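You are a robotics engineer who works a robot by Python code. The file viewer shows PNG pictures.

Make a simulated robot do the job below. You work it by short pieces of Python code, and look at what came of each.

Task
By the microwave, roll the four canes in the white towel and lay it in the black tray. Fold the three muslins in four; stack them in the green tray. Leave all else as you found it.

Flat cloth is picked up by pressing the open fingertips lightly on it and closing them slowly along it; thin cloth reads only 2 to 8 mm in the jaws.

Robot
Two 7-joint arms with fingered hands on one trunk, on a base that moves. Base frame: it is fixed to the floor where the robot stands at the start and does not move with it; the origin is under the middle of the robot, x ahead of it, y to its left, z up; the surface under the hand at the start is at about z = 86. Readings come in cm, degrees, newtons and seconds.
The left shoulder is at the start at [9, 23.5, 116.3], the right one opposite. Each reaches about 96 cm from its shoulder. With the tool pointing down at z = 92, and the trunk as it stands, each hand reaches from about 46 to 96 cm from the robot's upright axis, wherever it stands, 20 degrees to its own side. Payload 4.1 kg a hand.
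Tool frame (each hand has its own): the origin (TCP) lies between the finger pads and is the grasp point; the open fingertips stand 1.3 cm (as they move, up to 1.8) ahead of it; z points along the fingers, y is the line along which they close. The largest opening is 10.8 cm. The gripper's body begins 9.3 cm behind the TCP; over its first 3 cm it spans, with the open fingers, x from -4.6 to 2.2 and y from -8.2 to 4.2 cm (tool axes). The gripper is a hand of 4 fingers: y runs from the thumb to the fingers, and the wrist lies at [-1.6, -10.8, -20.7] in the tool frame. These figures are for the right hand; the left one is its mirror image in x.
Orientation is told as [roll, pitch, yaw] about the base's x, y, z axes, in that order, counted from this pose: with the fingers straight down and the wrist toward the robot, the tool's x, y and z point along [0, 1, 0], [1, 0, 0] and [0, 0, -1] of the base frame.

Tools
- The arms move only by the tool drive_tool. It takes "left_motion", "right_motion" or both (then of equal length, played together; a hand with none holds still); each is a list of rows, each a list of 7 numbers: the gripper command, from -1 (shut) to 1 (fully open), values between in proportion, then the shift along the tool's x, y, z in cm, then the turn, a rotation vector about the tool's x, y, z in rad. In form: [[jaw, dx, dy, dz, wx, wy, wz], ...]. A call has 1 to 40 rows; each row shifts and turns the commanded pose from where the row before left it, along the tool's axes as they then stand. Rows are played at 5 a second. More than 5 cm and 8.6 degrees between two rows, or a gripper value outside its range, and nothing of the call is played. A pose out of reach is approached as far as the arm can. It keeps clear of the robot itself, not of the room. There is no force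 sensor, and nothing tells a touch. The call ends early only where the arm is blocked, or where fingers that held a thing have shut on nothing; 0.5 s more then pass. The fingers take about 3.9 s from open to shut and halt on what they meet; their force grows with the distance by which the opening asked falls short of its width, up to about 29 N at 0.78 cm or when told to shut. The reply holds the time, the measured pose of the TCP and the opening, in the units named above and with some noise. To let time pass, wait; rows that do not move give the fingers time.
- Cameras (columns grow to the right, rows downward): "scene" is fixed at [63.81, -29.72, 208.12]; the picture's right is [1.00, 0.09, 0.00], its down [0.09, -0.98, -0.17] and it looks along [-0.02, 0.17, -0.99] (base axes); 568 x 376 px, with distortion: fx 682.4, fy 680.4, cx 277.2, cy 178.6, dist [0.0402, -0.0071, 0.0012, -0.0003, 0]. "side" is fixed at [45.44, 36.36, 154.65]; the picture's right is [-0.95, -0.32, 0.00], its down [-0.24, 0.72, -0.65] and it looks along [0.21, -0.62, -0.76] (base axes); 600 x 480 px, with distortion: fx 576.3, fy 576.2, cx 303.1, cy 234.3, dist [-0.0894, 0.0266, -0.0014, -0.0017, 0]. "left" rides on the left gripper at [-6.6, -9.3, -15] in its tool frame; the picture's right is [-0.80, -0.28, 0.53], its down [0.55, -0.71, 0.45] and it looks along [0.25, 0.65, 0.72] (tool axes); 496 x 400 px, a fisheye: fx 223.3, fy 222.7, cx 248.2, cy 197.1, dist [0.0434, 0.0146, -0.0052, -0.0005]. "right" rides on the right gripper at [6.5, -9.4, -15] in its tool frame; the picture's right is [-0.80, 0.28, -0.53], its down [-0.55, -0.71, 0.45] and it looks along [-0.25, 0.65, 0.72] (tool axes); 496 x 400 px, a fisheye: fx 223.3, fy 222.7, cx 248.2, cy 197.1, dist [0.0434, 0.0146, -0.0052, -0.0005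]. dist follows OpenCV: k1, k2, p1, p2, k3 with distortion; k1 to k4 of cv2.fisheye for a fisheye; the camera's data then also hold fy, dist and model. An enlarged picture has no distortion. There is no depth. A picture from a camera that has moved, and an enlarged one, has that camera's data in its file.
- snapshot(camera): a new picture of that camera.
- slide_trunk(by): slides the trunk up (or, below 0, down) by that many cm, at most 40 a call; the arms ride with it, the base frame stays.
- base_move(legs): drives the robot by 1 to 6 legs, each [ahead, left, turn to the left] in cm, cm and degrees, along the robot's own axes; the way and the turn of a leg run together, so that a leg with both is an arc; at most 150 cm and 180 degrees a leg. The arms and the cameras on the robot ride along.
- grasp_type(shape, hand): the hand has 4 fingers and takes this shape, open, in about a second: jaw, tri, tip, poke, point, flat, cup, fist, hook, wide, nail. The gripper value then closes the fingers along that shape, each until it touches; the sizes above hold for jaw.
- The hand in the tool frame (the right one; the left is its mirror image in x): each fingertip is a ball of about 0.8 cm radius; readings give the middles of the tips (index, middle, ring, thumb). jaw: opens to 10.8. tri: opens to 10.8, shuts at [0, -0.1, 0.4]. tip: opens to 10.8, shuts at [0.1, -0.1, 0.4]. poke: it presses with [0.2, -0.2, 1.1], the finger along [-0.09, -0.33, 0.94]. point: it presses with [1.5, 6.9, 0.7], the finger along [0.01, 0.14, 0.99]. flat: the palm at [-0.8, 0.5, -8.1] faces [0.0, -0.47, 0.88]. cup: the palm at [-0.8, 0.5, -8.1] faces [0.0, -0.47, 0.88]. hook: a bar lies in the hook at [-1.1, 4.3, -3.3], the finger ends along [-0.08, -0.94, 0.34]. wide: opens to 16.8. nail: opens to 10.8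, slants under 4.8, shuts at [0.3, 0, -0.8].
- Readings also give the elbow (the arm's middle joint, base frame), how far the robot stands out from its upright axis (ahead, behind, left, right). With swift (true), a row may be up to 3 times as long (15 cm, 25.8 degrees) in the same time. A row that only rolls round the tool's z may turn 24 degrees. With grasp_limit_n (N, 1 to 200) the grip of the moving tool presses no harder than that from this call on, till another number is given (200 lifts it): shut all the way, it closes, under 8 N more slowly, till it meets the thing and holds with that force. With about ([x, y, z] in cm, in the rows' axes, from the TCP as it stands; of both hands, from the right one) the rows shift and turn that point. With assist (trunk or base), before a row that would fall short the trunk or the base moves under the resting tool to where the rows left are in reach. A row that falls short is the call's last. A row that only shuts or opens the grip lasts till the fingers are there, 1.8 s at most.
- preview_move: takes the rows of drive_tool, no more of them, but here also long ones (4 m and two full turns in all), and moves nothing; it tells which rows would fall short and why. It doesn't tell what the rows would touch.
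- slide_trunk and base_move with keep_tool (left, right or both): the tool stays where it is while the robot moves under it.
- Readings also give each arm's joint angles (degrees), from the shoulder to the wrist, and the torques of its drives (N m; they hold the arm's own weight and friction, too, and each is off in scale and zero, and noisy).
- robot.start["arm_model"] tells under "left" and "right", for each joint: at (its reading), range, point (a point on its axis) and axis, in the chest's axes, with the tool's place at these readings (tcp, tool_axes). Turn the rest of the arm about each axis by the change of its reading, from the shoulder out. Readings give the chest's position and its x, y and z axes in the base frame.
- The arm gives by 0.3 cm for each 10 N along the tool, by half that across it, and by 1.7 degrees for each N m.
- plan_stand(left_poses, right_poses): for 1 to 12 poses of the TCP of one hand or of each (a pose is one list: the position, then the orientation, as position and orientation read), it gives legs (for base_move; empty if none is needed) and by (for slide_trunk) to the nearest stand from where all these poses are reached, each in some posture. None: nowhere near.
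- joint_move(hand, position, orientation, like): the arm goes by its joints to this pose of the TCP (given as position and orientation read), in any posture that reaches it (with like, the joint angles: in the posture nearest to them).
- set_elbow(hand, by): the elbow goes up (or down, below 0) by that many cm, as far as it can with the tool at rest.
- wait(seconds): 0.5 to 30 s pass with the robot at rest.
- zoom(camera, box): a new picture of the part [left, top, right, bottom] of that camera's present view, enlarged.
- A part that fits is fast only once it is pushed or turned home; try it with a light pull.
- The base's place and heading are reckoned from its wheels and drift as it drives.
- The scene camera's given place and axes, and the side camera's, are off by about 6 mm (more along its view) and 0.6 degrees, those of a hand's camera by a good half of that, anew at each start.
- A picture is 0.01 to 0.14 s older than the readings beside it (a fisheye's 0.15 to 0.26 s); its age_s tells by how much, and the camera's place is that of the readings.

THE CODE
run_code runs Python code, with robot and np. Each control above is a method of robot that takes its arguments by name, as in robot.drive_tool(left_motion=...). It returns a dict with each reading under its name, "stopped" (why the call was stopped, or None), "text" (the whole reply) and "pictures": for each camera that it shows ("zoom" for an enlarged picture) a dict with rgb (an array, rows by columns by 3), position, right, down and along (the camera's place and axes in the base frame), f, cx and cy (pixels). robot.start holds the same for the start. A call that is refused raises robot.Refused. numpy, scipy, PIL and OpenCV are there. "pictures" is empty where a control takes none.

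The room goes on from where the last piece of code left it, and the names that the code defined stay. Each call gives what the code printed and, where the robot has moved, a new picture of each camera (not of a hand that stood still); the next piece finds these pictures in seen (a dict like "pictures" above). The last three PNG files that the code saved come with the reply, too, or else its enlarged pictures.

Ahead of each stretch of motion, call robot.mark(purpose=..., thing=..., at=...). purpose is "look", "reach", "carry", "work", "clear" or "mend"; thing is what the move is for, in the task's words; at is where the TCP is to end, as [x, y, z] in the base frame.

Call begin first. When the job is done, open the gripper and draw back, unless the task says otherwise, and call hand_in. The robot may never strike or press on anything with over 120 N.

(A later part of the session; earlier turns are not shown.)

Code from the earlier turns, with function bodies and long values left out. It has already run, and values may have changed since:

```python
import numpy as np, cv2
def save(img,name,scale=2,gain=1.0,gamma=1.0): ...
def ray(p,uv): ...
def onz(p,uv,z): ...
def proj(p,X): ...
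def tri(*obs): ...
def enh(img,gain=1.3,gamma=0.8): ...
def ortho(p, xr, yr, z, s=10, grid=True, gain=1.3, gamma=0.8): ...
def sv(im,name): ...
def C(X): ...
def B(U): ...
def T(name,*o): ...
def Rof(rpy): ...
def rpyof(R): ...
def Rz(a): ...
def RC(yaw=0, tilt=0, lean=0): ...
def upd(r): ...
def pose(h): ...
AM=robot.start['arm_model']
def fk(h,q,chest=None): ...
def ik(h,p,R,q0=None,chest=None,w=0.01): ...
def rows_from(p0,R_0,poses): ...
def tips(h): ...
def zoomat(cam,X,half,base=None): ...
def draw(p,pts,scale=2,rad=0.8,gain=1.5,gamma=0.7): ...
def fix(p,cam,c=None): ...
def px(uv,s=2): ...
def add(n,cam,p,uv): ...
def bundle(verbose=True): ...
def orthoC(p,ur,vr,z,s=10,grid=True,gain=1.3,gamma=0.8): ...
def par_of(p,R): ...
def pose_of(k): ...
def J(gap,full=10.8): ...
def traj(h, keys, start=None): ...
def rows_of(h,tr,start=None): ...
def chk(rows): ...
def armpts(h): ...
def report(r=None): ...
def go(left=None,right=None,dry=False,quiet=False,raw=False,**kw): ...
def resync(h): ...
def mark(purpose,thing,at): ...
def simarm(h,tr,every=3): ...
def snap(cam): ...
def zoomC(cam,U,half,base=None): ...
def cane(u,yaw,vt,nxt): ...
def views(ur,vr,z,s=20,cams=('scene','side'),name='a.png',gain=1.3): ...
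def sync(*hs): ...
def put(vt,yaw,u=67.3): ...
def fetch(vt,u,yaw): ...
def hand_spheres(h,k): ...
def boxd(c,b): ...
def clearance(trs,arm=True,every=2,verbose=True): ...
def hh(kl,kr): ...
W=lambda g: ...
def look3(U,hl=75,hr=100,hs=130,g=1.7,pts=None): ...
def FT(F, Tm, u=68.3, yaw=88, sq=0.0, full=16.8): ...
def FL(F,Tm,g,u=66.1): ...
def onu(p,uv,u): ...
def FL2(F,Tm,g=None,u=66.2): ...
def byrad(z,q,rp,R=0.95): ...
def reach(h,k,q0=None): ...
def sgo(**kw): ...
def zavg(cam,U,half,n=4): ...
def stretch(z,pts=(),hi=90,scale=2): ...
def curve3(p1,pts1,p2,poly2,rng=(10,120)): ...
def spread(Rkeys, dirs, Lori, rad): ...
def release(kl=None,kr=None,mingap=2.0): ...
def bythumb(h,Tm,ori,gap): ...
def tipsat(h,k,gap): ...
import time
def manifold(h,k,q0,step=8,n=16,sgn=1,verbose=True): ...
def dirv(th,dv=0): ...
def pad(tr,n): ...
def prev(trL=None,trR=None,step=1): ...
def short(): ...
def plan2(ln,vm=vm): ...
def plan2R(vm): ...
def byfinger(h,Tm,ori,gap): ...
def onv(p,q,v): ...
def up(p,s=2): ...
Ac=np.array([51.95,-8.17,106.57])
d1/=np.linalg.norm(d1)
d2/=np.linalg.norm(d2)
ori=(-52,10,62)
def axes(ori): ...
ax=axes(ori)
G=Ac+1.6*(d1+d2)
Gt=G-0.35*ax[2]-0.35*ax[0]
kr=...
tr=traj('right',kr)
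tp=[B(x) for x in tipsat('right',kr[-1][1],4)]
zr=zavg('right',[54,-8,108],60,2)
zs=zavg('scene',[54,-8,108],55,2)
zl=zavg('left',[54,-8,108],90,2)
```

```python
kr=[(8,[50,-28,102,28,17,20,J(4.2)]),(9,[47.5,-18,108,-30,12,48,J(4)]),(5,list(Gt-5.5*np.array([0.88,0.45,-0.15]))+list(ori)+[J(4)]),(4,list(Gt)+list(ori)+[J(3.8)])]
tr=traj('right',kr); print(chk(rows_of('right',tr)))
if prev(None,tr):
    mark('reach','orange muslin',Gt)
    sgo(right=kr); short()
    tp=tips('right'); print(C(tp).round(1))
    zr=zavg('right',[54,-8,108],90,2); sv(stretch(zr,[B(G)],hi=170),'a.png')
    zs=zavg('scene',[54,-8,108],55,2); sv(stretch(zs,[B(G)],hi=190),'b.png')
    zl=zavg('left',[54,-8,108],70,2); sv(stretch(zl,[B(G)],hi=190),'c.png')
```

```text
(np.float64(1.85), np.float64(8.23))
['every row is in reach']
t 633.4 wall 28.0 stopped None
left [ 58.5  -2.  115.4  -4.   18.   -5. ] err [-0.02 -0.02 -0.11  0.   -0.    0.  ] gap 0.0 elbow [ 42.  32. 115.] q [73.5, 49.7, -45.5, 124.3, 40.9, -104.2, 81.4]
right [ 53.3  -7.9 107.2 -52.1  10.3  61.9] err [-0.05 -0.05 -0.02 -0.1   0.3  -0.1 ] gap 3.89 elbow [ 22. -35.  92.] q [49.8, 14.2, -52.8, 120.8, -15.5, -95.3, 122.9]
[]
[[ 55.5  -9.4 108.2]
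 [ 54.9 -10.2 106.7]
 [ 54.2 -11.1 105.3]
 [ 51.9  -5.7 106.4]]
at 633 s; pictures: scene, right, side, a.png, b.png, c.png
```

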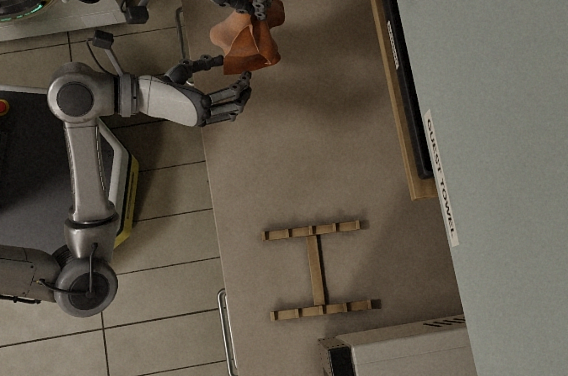

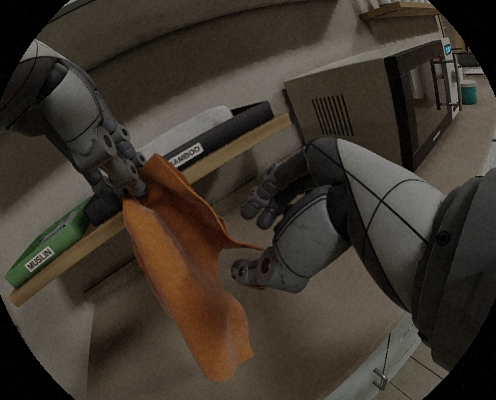

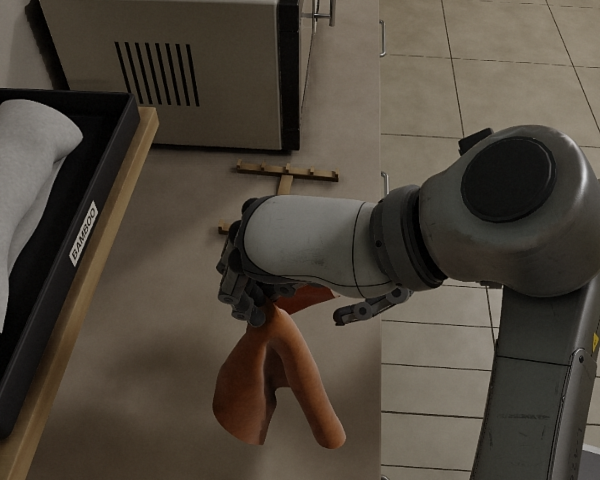

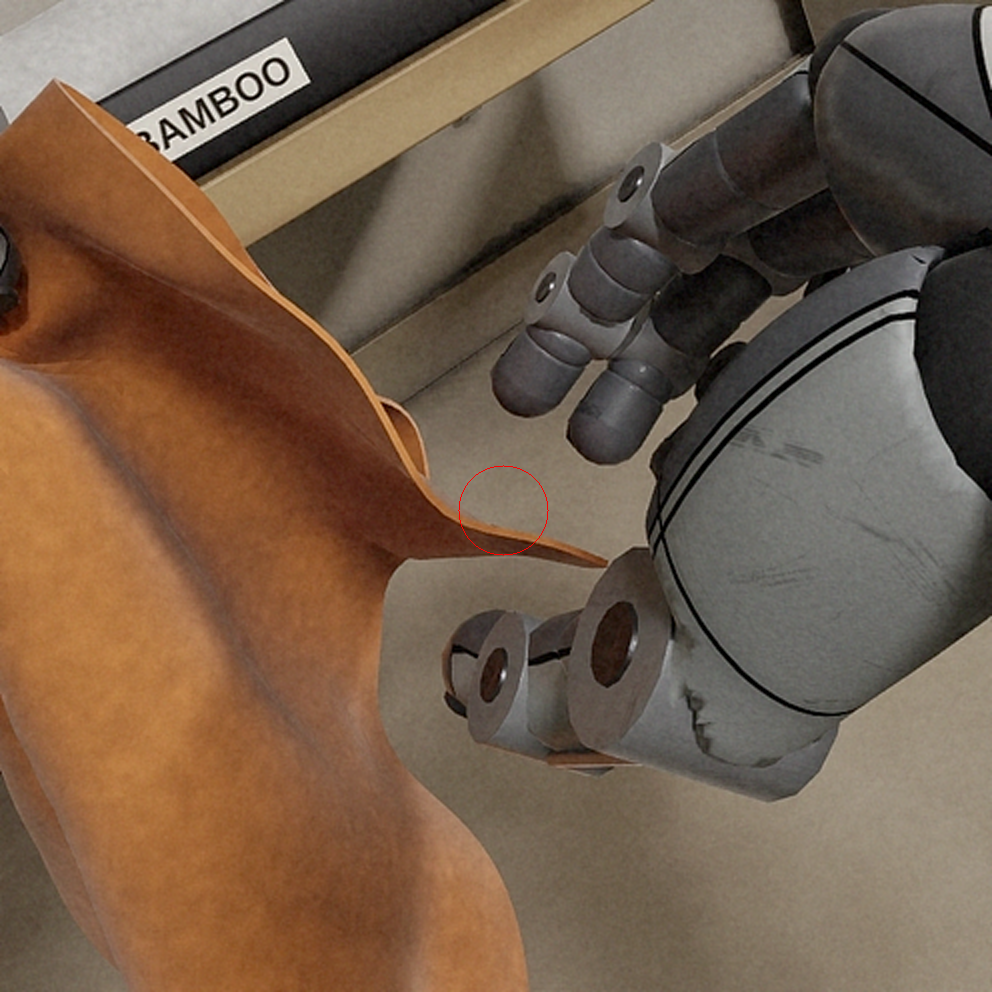

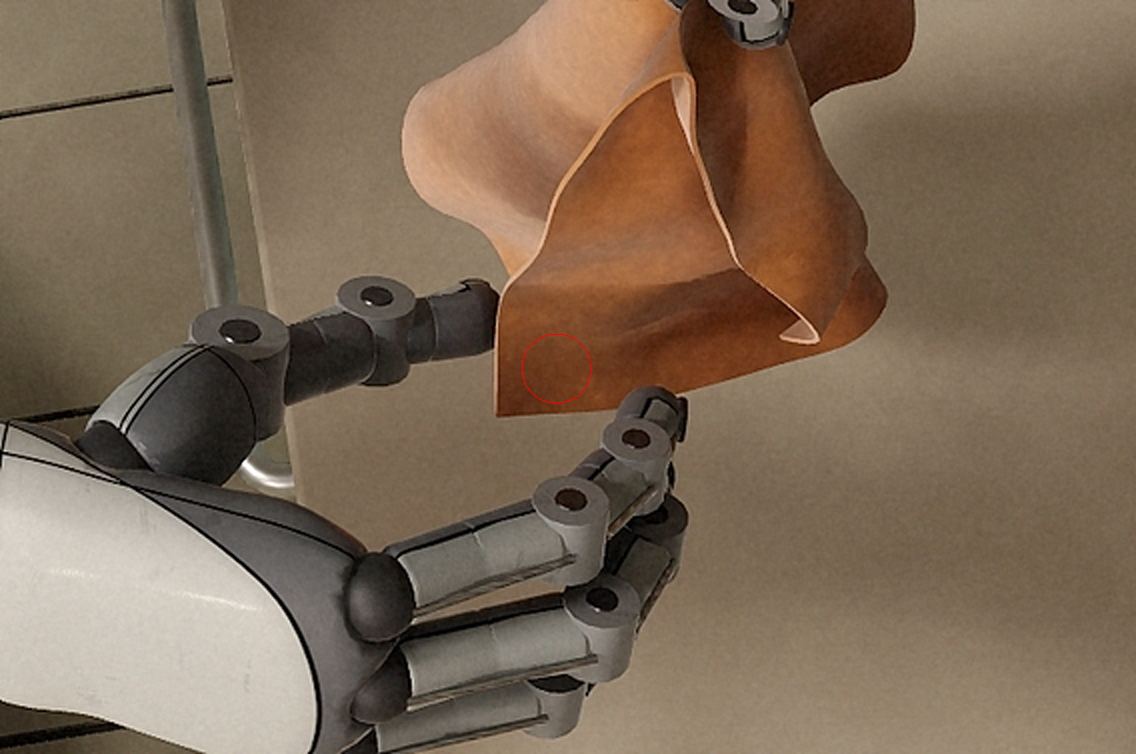

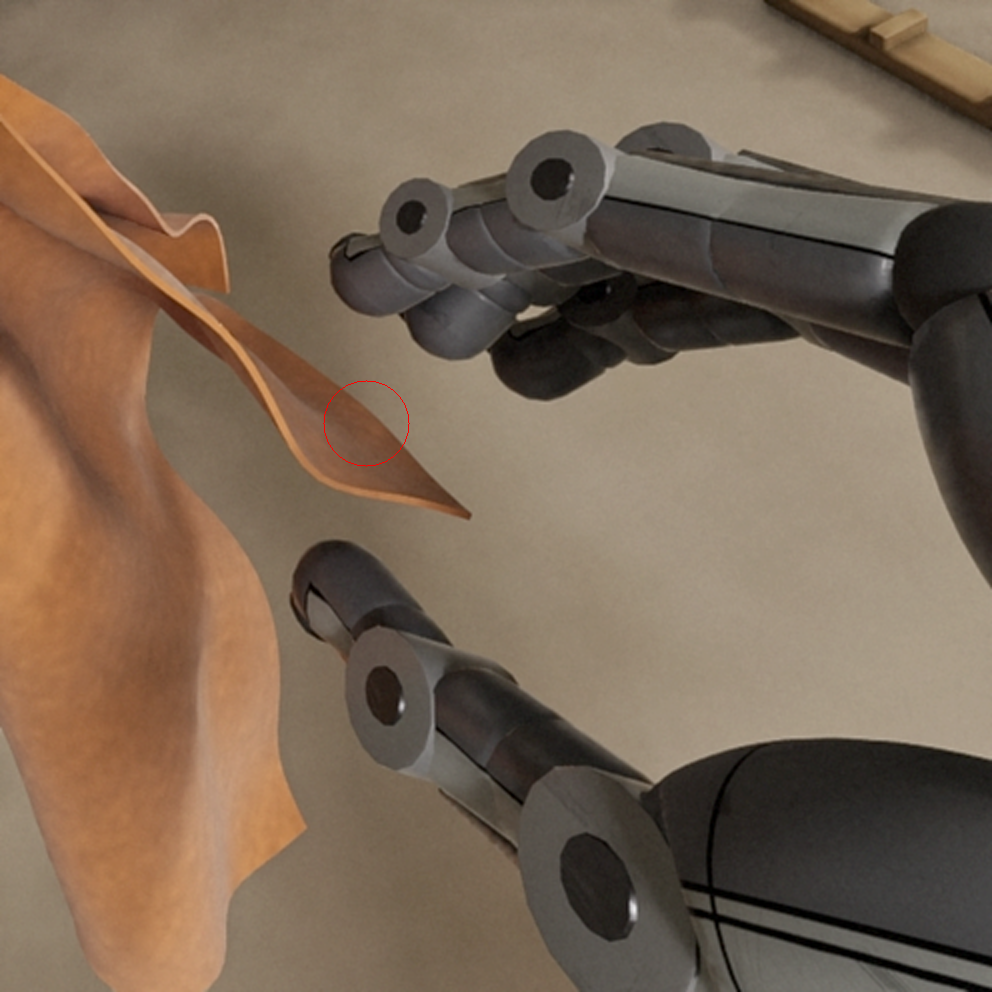

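```python
Gt2=Gt+np.array([0.25,0.25,0.15])
kr=[(2,list(Gt2)+list(ori)+[J(2.6)]),(1,list(Gt2)+list(ori)+[-1]),(2,list(Gt2)+list(ori)+[-1])]
sgo(right=kr,grasp_limit_n=200); short()
tp=tips('right'); print(C(tp).round(1))
zr=zavg('right',[54,-8,108],60,2); sv(stretch(zr,hi=170),'a.png')
zs=zavg('scene',[54,-8,108],45,2); sv(stretch(zs,hi=190),'b.png')
zl=zavg('left',[54,-8,108],50,2); sv(stretch(zl,hi=190),'c.png')
```

```text
t 636.9 wall 20.6 stopped None
left [ 58.5  -2.  115.4  -4.   18.   -5. ] err [-0.02 -0.02 -0.12  0.   -0.    0.  ] gap 0.0 elbow [ 42.  32. 115.] q [73.5, 49.7, -45.6, 124.3, 40.9, -104.2, 81.4]
right [ 53.6  -7.6 107.3 -52.1  10.3  61.9] err [-0.   -0.09 -0.08 -0.1   0.3  -0.1 ] gap 0.0 elbow [ 23. -35.  92.] q [50.1, 13.9, -52.6, 120.2, -15.4, -95.1, 122.9]
[]
[[ 54.3  -7.3 108. ]
 [ 53.6  -7.8 106.3]
 [ 52.8  -8.8 104.8]
 [ 53.4  -7.  107.1]]
at 638 s; pictures: scene, right, side, a.png, b.png, c.png
```

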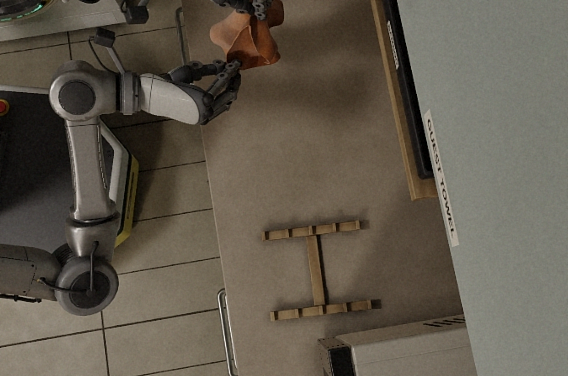

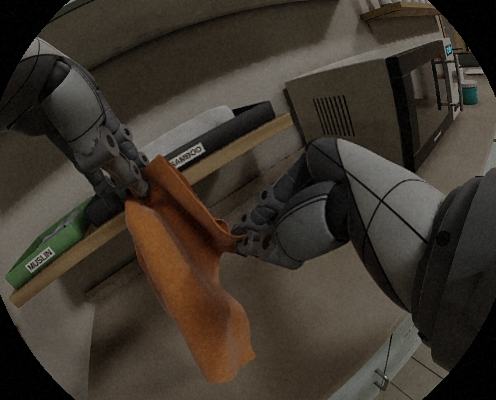

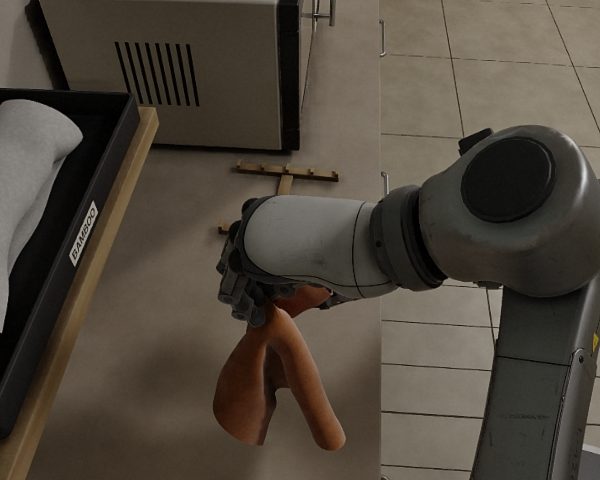

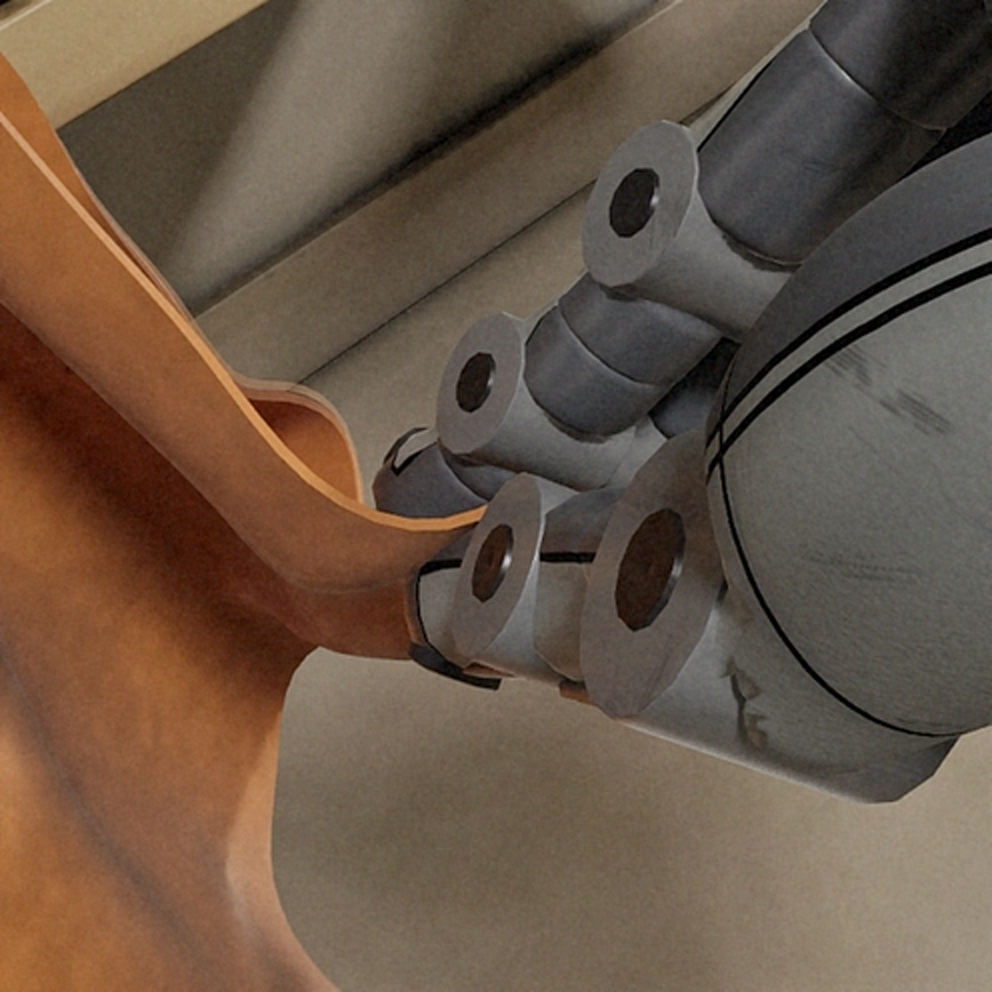

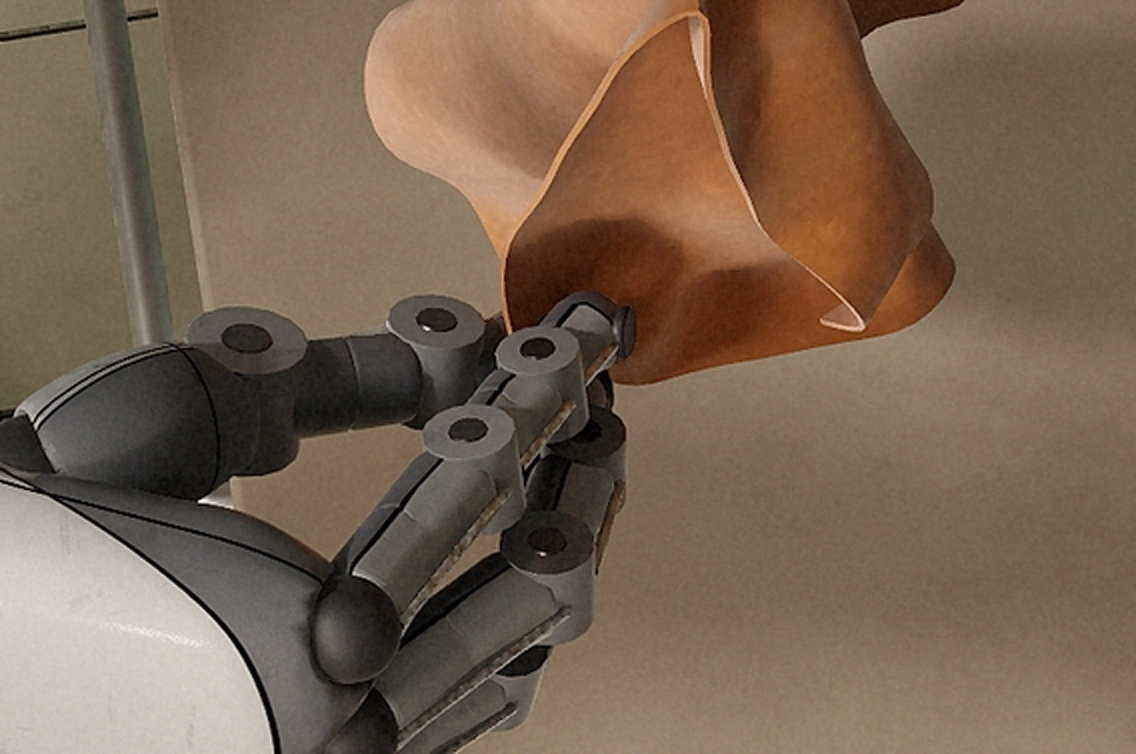

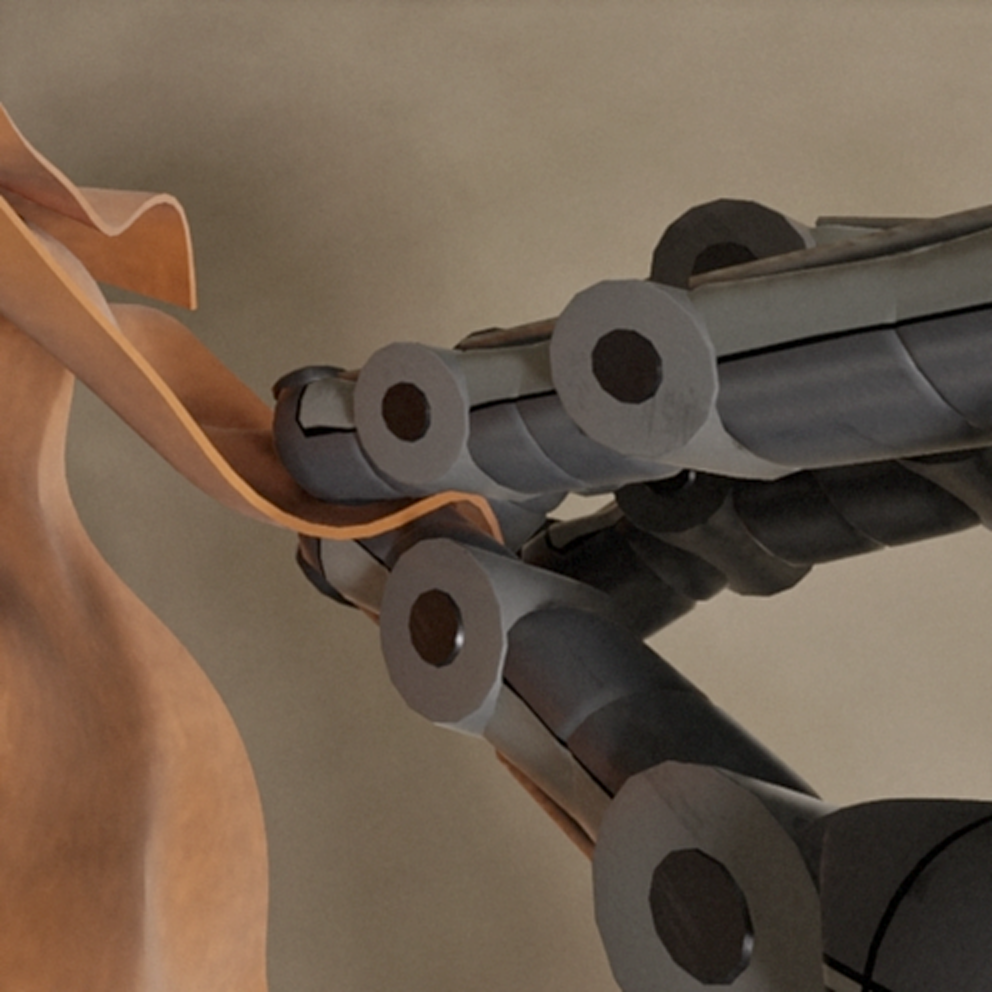

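```python
kr=[(5,[56,-10.3,111.8,-24,9,56,-1]),(6,[59.5,-11.3,118,12,7,42,-1])]
kl=[(5,[58.5,-2,116,-6,20,-5,-1]),(6,[58.5,-1.8,116.5,-12,26,-4,-1])]
trR=traj('right',kr); trL=traj('left',kl)
print(chk(rows_of('right',trR)),chk(rows_of('left',trL)),np.linalg.norm(trR[:,:3]-trL[:,:3],axis=1).round(1))
ok=prev(trL,trR); clearance({'left':trL,'right':trR}); simarm('right',trR); simarm('left',trL)
```

```text
(np.float64(1.58), np.float64(8.06)) (np.float64(0.13), np.float64(1.88)) [10.8 10.5 10.2  9.9  9.6  9.3  9.1  9.1  9.3  9.6  9.7]
['every row is in reach']
close: {} hands (3.9, 2, (np.int64(10), np.int64(10)))
0 [ 54.  -8. 108. -50.  10.  62.] e 0.0 wrist [ 31. -11. 114.] elbow [ 23. -35.  93.] [ 50.  15. -51. 120. -12. -93. 122.]
3 [ 55. -10. 111. -31.   9.  58.] e 0.0 wrist [ 36. -19. 119.] elbow [ 22. -42.  97.] [ 53.  25. -41. 122.  14. -77. 109.]
6 [ 57. -11. 114. -10.   8.  51.] e 0.0 wrist [ 42. -26. 124.] elbow [ 24. -45. 103.] [ 60.  32. -34. 113.  47. -67.  85.]
9 [ 59. -11. 118.  10.   7.  43.] e 0.0 wrist [ 50. -28. 130.] elbow [ 27. -43. 109.] [ 70.  31. -28.  96.  73. -71.  55.]
10 [ 60. -11. 118.  12.   7.  42.] e 0.0 wrist [ 50. -29. 131.] elbow [ 27. -43. 110.] [ 72.  31. -28.  94.  75. -71.  52.]
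0 [ 58.  -2. 116.  -4.  18.  -5.] e 0.0 wrist [ 42.   3. 132.] elbow [ 42.  32. 115.] [  74.   50.  -46.  123.   41. -104.   81.]
3 [ 58.  -2. 116.  -5.  19.  -5.] e 0.0 wrist [ 42.   3. 132.] elbow [ 42.  33. 115.] [  73.   50.  -46.  124.   40. -102.   80.]
6 [ 58.  -2. 116.  -8.  22.  -5.] e 0.0 wrist [ 41.   4. 131.] elbow [ 41.  34. 115.] [ 72.  51. -46. 125.  38. -99.  78.]
9 [ 58.  -2. 116. -12.  26.  -4.] e 0.0 wrist [ 41.   5. 130.] elbow [ 41.  35. 114.] [ 70.  53. -46. 127.  35. -95.  76.]
10 [ 58.  -2. 116. -12.  26.  -4.] e 0.0 wrist [ 41.   5. 130.] elbow [ 41.  35. 114.] [ 70.  53. -46. 127.  34. -95.  76.]
at 638 s; pictures: scene, side
```

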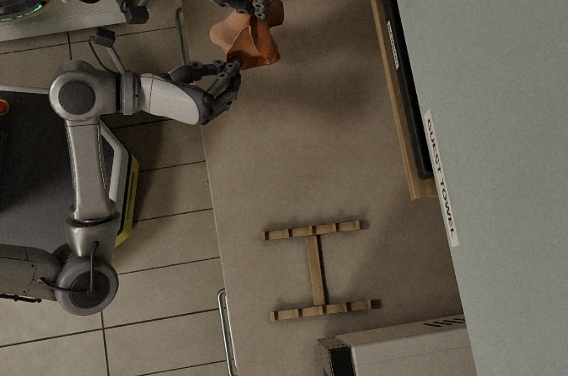

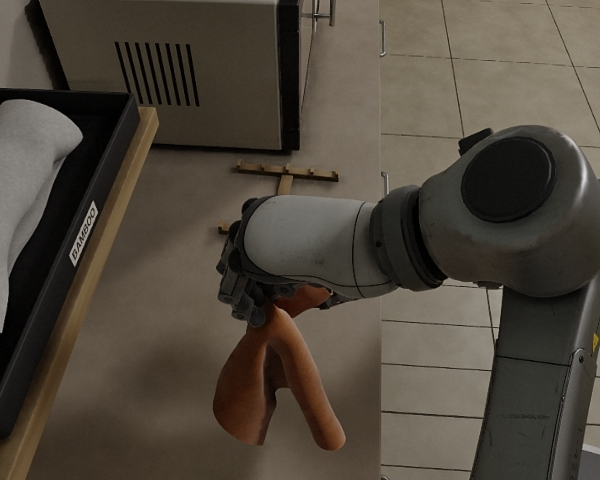

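```python
kr=[(5,[56,-10.3,111.8,-24,9,56,-1]),(7,[60,-11.2,119.5,18,7,38,-1])]
kl=[(5,[58.5,-2,116,-6,20,-5,-1]),(7,[58.5,-2,115.2,-14,27,-3,-1])]
trR=traj('right',kr); trL=traj('left',kl)
print(chk(rows_of('right',trR)),np.linalg.norm(trR[:,:3]-trL[:,:3],axis=1).round(1))
if prev(trL,trR):
    mark('work','orange muslin',[60,-11.2,119.5])
    sgo(left=kl,right=kr); short()
    mark('clear','orange muslin',[56,3,113])
    print(release(kl=[(1,[58.5,-2,115.2,-14,27,-3,J(4)]),(1,[58.5,-2,115.2,-14,27,-3,J(4)])],mingap=1.5))
    zr=zavg('right',[59,-8,108],120,2); sv(stretch(zr,hi=170),'a.png')
    zs=zavg('scene',[59,-8,110],70,2); sv(stretch(zs,hi=190),'b.png')
```

```text
(np.float64(1.66), np.float64(8.23)) [10.8 10.6 10.2  9.9  9.6  9.2  8.9  8.9  9.2  9.6 10.1 10.3]
['every row is in reach']
t 640.5 wall 17.0 stopped None
left [ 58.5  -2.1 115.1 -13.9  26.7  -3.1] err [-0.03 -0.07 -0.14  0.1  -0.3  -0.1 ] gap 0.0 elbow [ 40.  36. 113.] q [68.4, 53.4, -46.3, 129.1, 32.1, -93.1, 75.5]
right [ 59.9 -11.1 119.4  18.    6.9  37.8] err [-0.07  0.06 -0.06  0.   -0.1  -0.2 ] gap 0.0 elbow [ 27. -44. 116.] q [79.2, 35.4, -36.2, 89.9, 85.7, -67.5, 45.6]
[]
{'left': 3.94}
True
at 644 s; pictures: scene, right, left, side, a.png, b.png
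```

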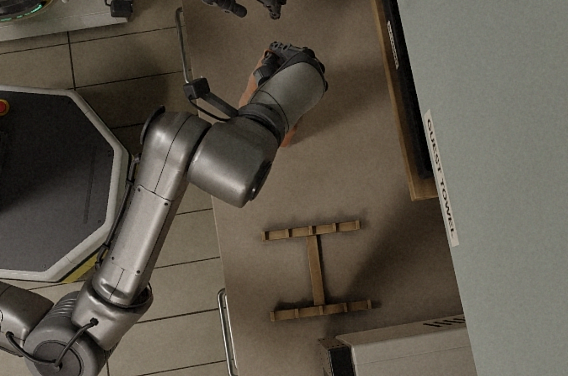

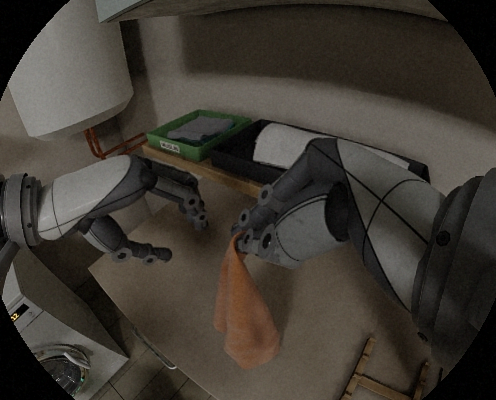

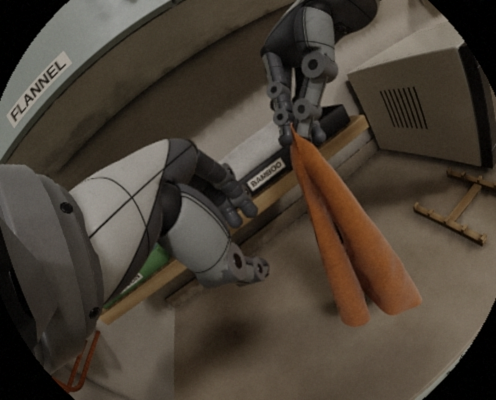

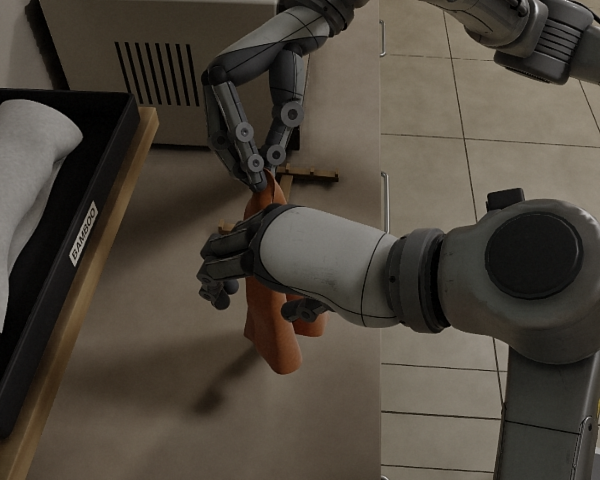

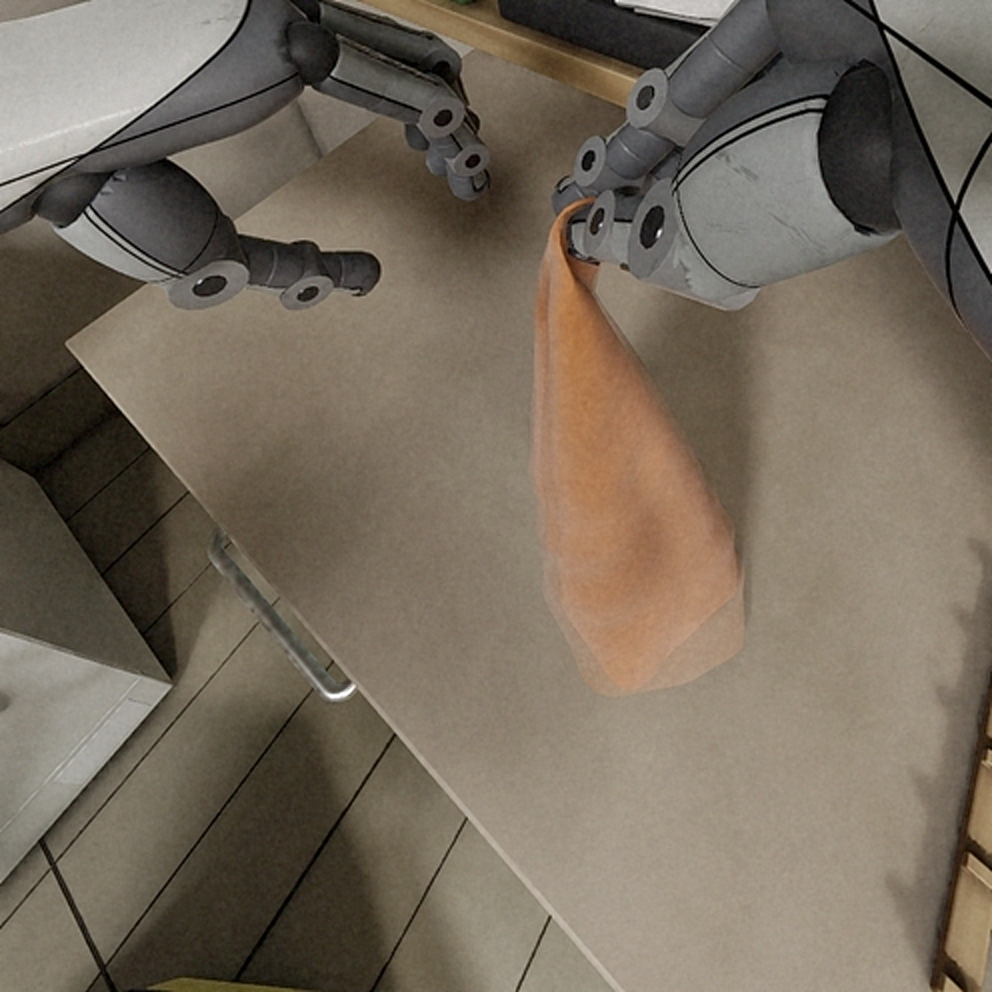

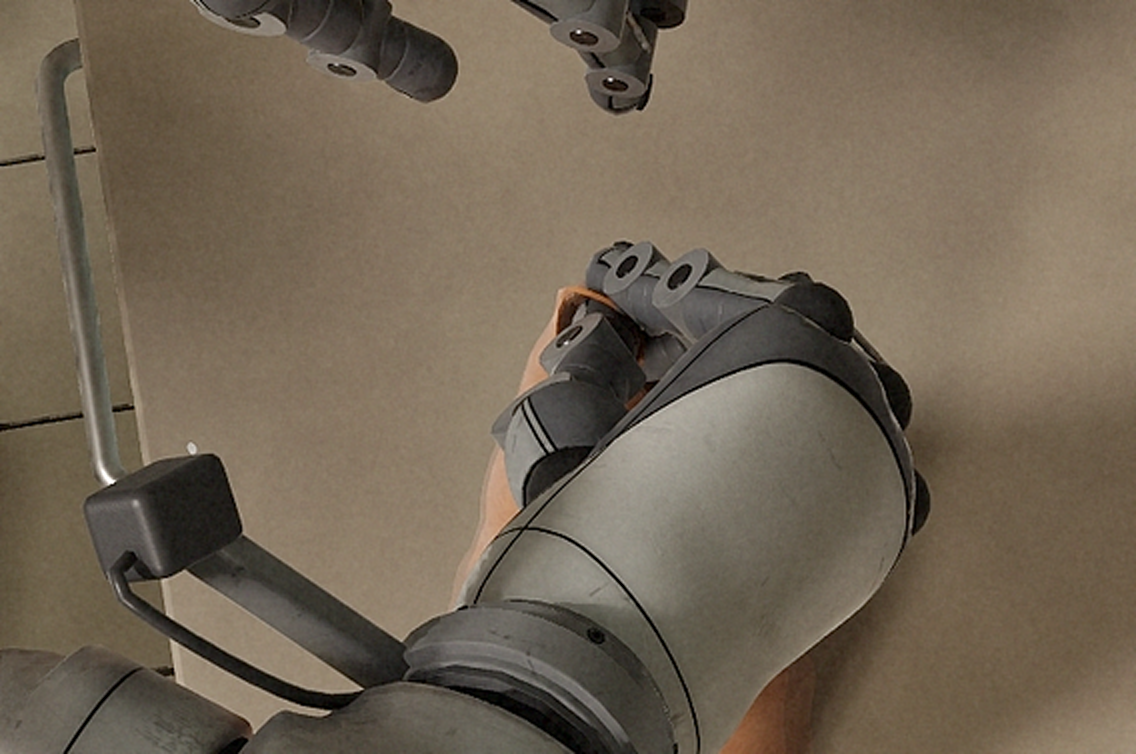

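```python
kr=[(7,[62.5,-14,121,55,8,3,-1]),(10,[62.5,-22,120.8,110,0,-40,-1])]
kl=[(7,[52.5,1,109,-45,28,16,J(4)]),(10,[48,-7,102.5,-88,14,56,J(4)])]
trR=traj('right',kr); trL=traj('left',kl)
print(chk(rows_of('right',trR)),chk(rows_of('left',trL)))
ok=prev(trL,trR); clearance({'left':trL,'right':trR}); simarm('right',trR,4); simarm('left',trL,4)
```

```text
(np.float64(1.09), np.float64(8.99)) (np.float64(1.75), np.float64(6.41))
['every row is in reach']
close: {} hands (12.6, 0, (np.int64(4), np.int64(11)))
0 [ 60. -11. 120.  19.   7.  37.] e 0.0 wrist [ 53. -28. 134.] elbow [ 28. -44. 116.] [ 80.  35. -36.  87.  87. -68.  42.]
4 [ 62. -13. 121.  42.   8.  15.] e 0.0 wrist [ 57. -27. 139.] elbow [ 30. -39. 121.] [ 90.  30. -37.  71.  92. -79.   7.]
8 [ 62. -16. 121.  68.   7.  -7.] e 0.0 wrist [ 56. -27. 140.] elbow [ 30. -39. 122.] [ 91.  31. -37.  70.  93. -82. -24.]
12 [ 62. -20. 121.  96.   3. -29.] e 0.0 wrist [ 55. -32. 139.] elbow [ 28. -42. 120.] [ 86.  34. -32.  74.  97. -84. -60.]
16 [ 62. -22. 121. 110.   0. -40.] e 0.0 wrist [ 55. -36. 138.] elbow [ 27. -44. 118.] [ 83.  36. -27.  74. 101. -86. -80.]
0 [ 58.  -2. 115. -15.  27.  -2.] e 0.0 wrist [ 41.   6. 128.] elbow [ 40.  36. 113.] [ 68.  54. -47. 129.  32. -92.  74.]
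4 [ 54.   0. 111. -34.  28.   9.] e 0.0 wrist [ 38.  10. 124.] elbow [ 37.  42. 112.] [ 61.  62. -47. 138.  30. -81.  64.]
8 [ 51.   0. 107. -55.  27.  24.] e 0.0 wrist [ 35.  11. 120.] elbow [30. 19. 87.] [  38.   11.  -12.  141.   14. -104.   -5.]
12 [ 49.  -4. 104. -77.  19.  45.] e 0.0 wrist [ 32.   8. 115.] elbow [22.  9. 83.] [ 30.  -7. -14. 141.   3. -99. -43.]
16 [ 48.  -7. 102. -88.  14.  56.] e 0.0 wrist [ 31.   6. 112.] elbow [20. 12. 81.] [ 24.  -4. -22. 141.   4. -90. -52.]
at 647 s; pictures: scene, side
```

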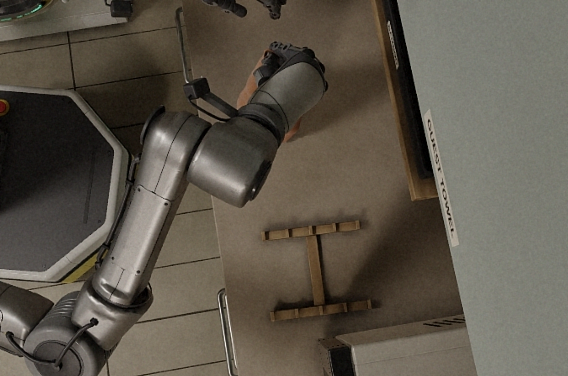

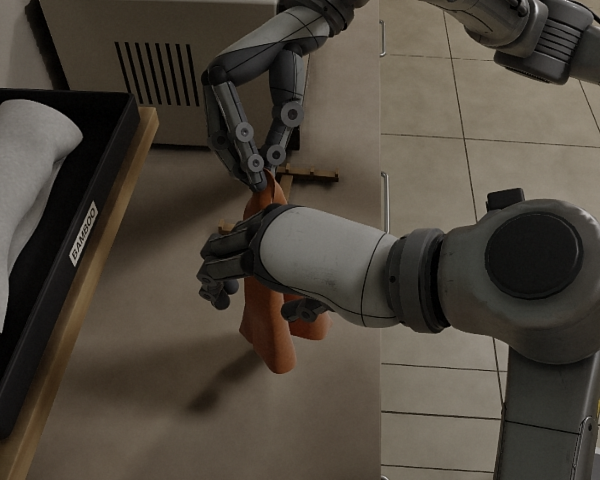

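```python
kr=[(8,[62.5,-14,121,55,8,3,-1]),(11,[62.5,-22,120.8,110,0,-40,-1])]
kl=[(8,[55,0.5,109,-45,24,12,J(4)]),(11,[50,-7,102.5,-84,12,48,J(4)])]
trR=traj('right',kr); trL=traj('left',kl)
print(chk(rows_of('right',trR)),chk(rows_of('left',trL))); simarm('left',trL,4)
if prev(trL,trR):
    mark('reach','orange muslin',[50,-7,102.5])
    sgo(left=kl,right=kr); short()
    time.sleep(3); time.sleep(3)
    zl=zavg('left',[60,-22,102],110,2); sv(stretch(zl,hi=170),'a.png')
    zd=zavg('side',[60,-22,102],100,2); sv(stretch(zd,hi=170),'b.png')
    zr=zavg('right',[60,-22,100],70,2); sv(stretch(zr,hi=170),'c.png')
```

```text
(np.float64(0.99), np.float64(8.05)) (np.float64(1.38), np.float64(5.49))
0 [ 58.  -2. 115. -15.  27.  -3.] e 0.0 wrist [ 41.   5. 128.] elbow [ 40.  36. 113.] [ 68.  54. -46. 129.  32. -92.  75.]
4 [ 57.  -0. 112. -31.  26.   4.] e 0.0 wrist [ 41.   9. 126.] elbow [ 38.  40. 112.] [ 62.  60. -46. 133.  35. -80.  63.]
8 [ 55.   0. 108. -49.  23.  15.] e 0.0 wrist [ 40.  11. 123.] elbow [ 36.  44. 112.] [ 58.  65. -48. 137.  36. -69.  50.]
12 [ 52.  -3. 105. -67.  18.  31.] e 0.0 wrist [ 37.   8. 120.] elbow [ 37.  41. 111.] [ 60.  61. -57. 139.  28. -68.  37.]
16 [ 50.  -6. 103. -82.  13.  46.] e 0.0 wrist [ 35.   6. 116.] elbow [ 38.  39. 109.] [ 61.  56. -65. 139.  15. -68.  26.]
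18 [ 50.  -7. 102. -84.  12.  48.] e 0.0 wrist [ 34.   5. 115.] elbow [ 39.  38. 108.] [ 60.  55. -67. 139.  13. -67.  24.]
['every row is in reach']
t 652.8 wall 20.6 stopped None
left [ 49.9  -7.1 102.4 -83.7  11.8  47.7] err [-0.09 -0.08 -0.1   0.3  -0.2  -0.3 ] gap 3.94 elbow [ 38.  38. 108.] q [60.2, 54.9, -66.0, 139.9, 13.4, -68.7, 23.7]
right [ 62.4 -22.1 120.8 110.   -0.3 -40.1] err [-0.11 -0.06  0.   -0.   -0.3  -0.1 ] gap 0.0 elbow [ 27. -45. 119.] q [83.2, 37.1, -28.2, 75.7, 102.3, -85.1, -79.4]
[]
at 656 s; pictures: scene, right, left, side, a.png, b.png, c.png
```

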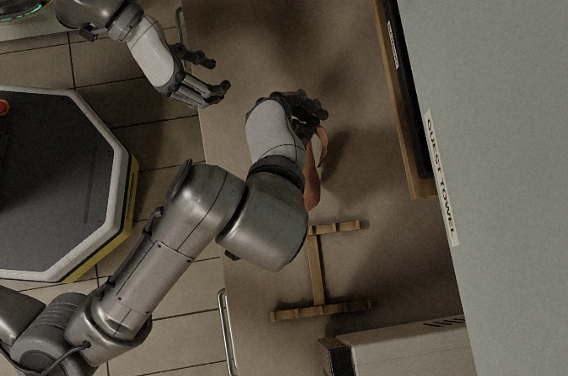

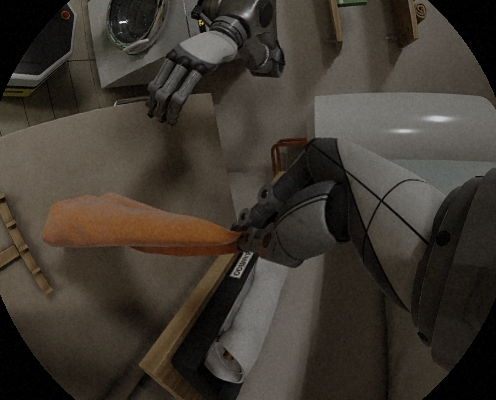

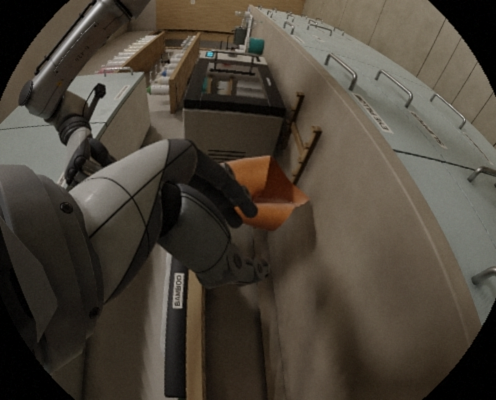

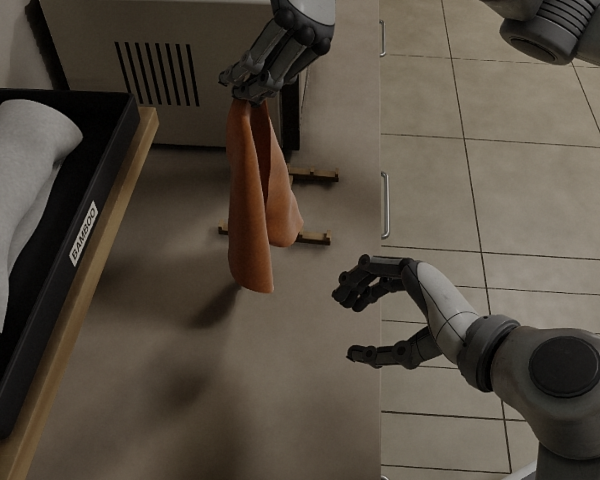

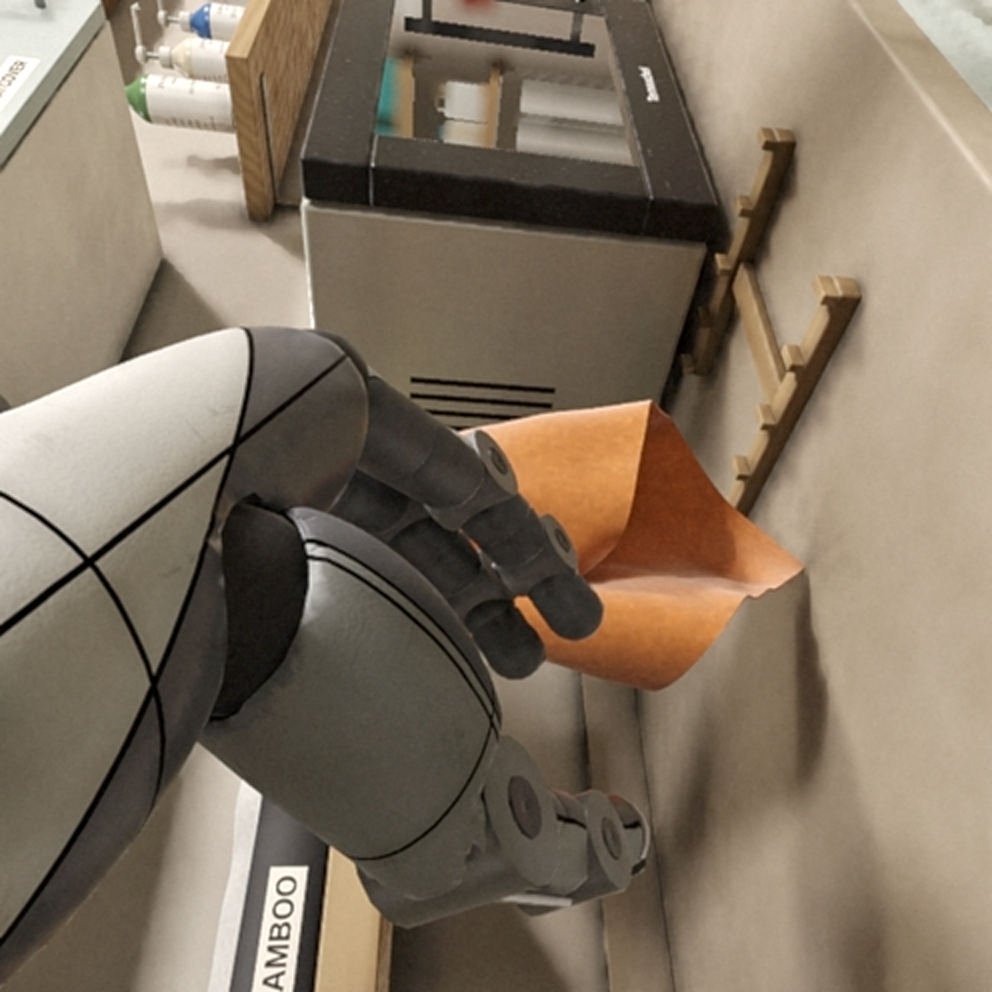

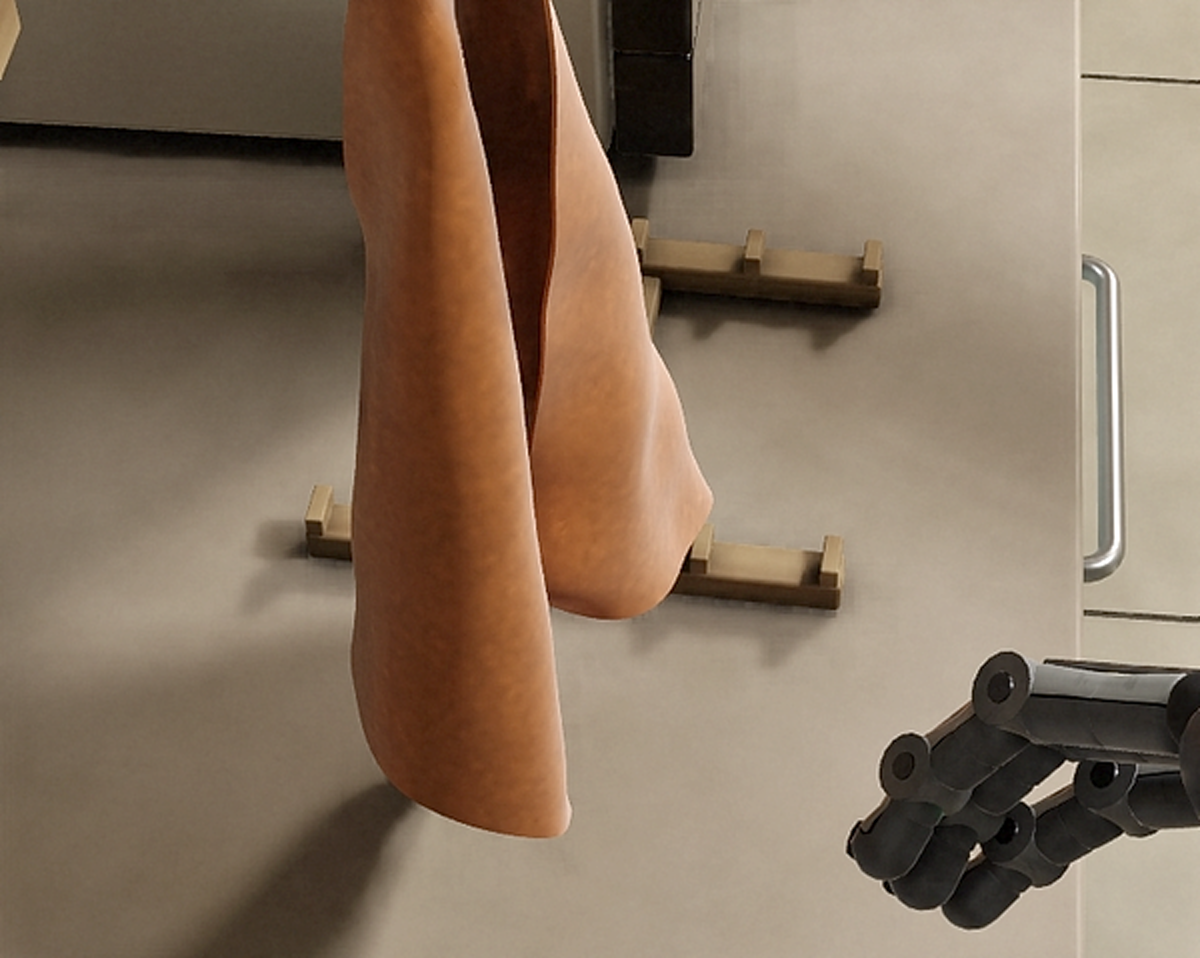

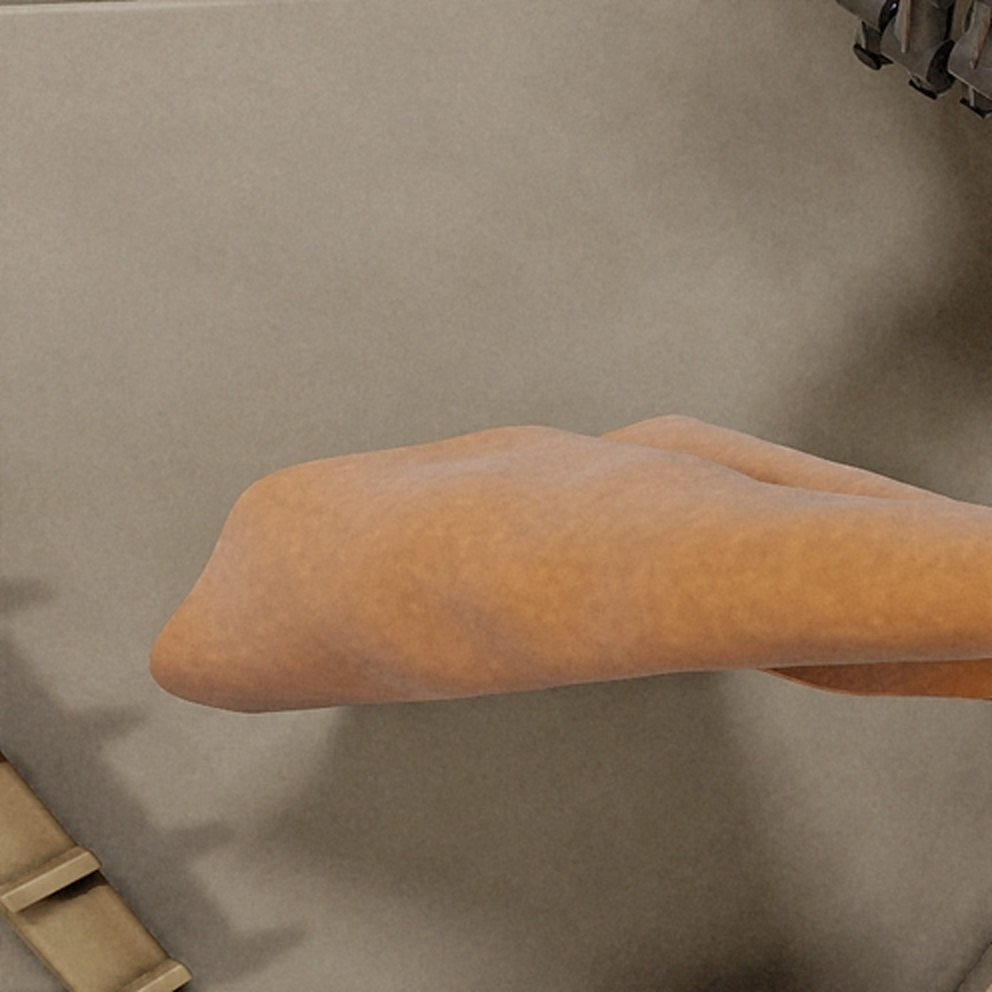

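```python
zl=zavg('left',[61,-23,96],42,5); sv(stretch(zl,hi=190),'a.png')
zd=zavg('side',[61,-22,106],125,4); sv(stretch(zd,hi=150),'b.png')
zs=zavg('scene',[62,-22,102],70,4); sv(stretch(zs,hi=150),'c.png')
```

```text
at 656 s; pictures: a.png, b.png, c.png
```

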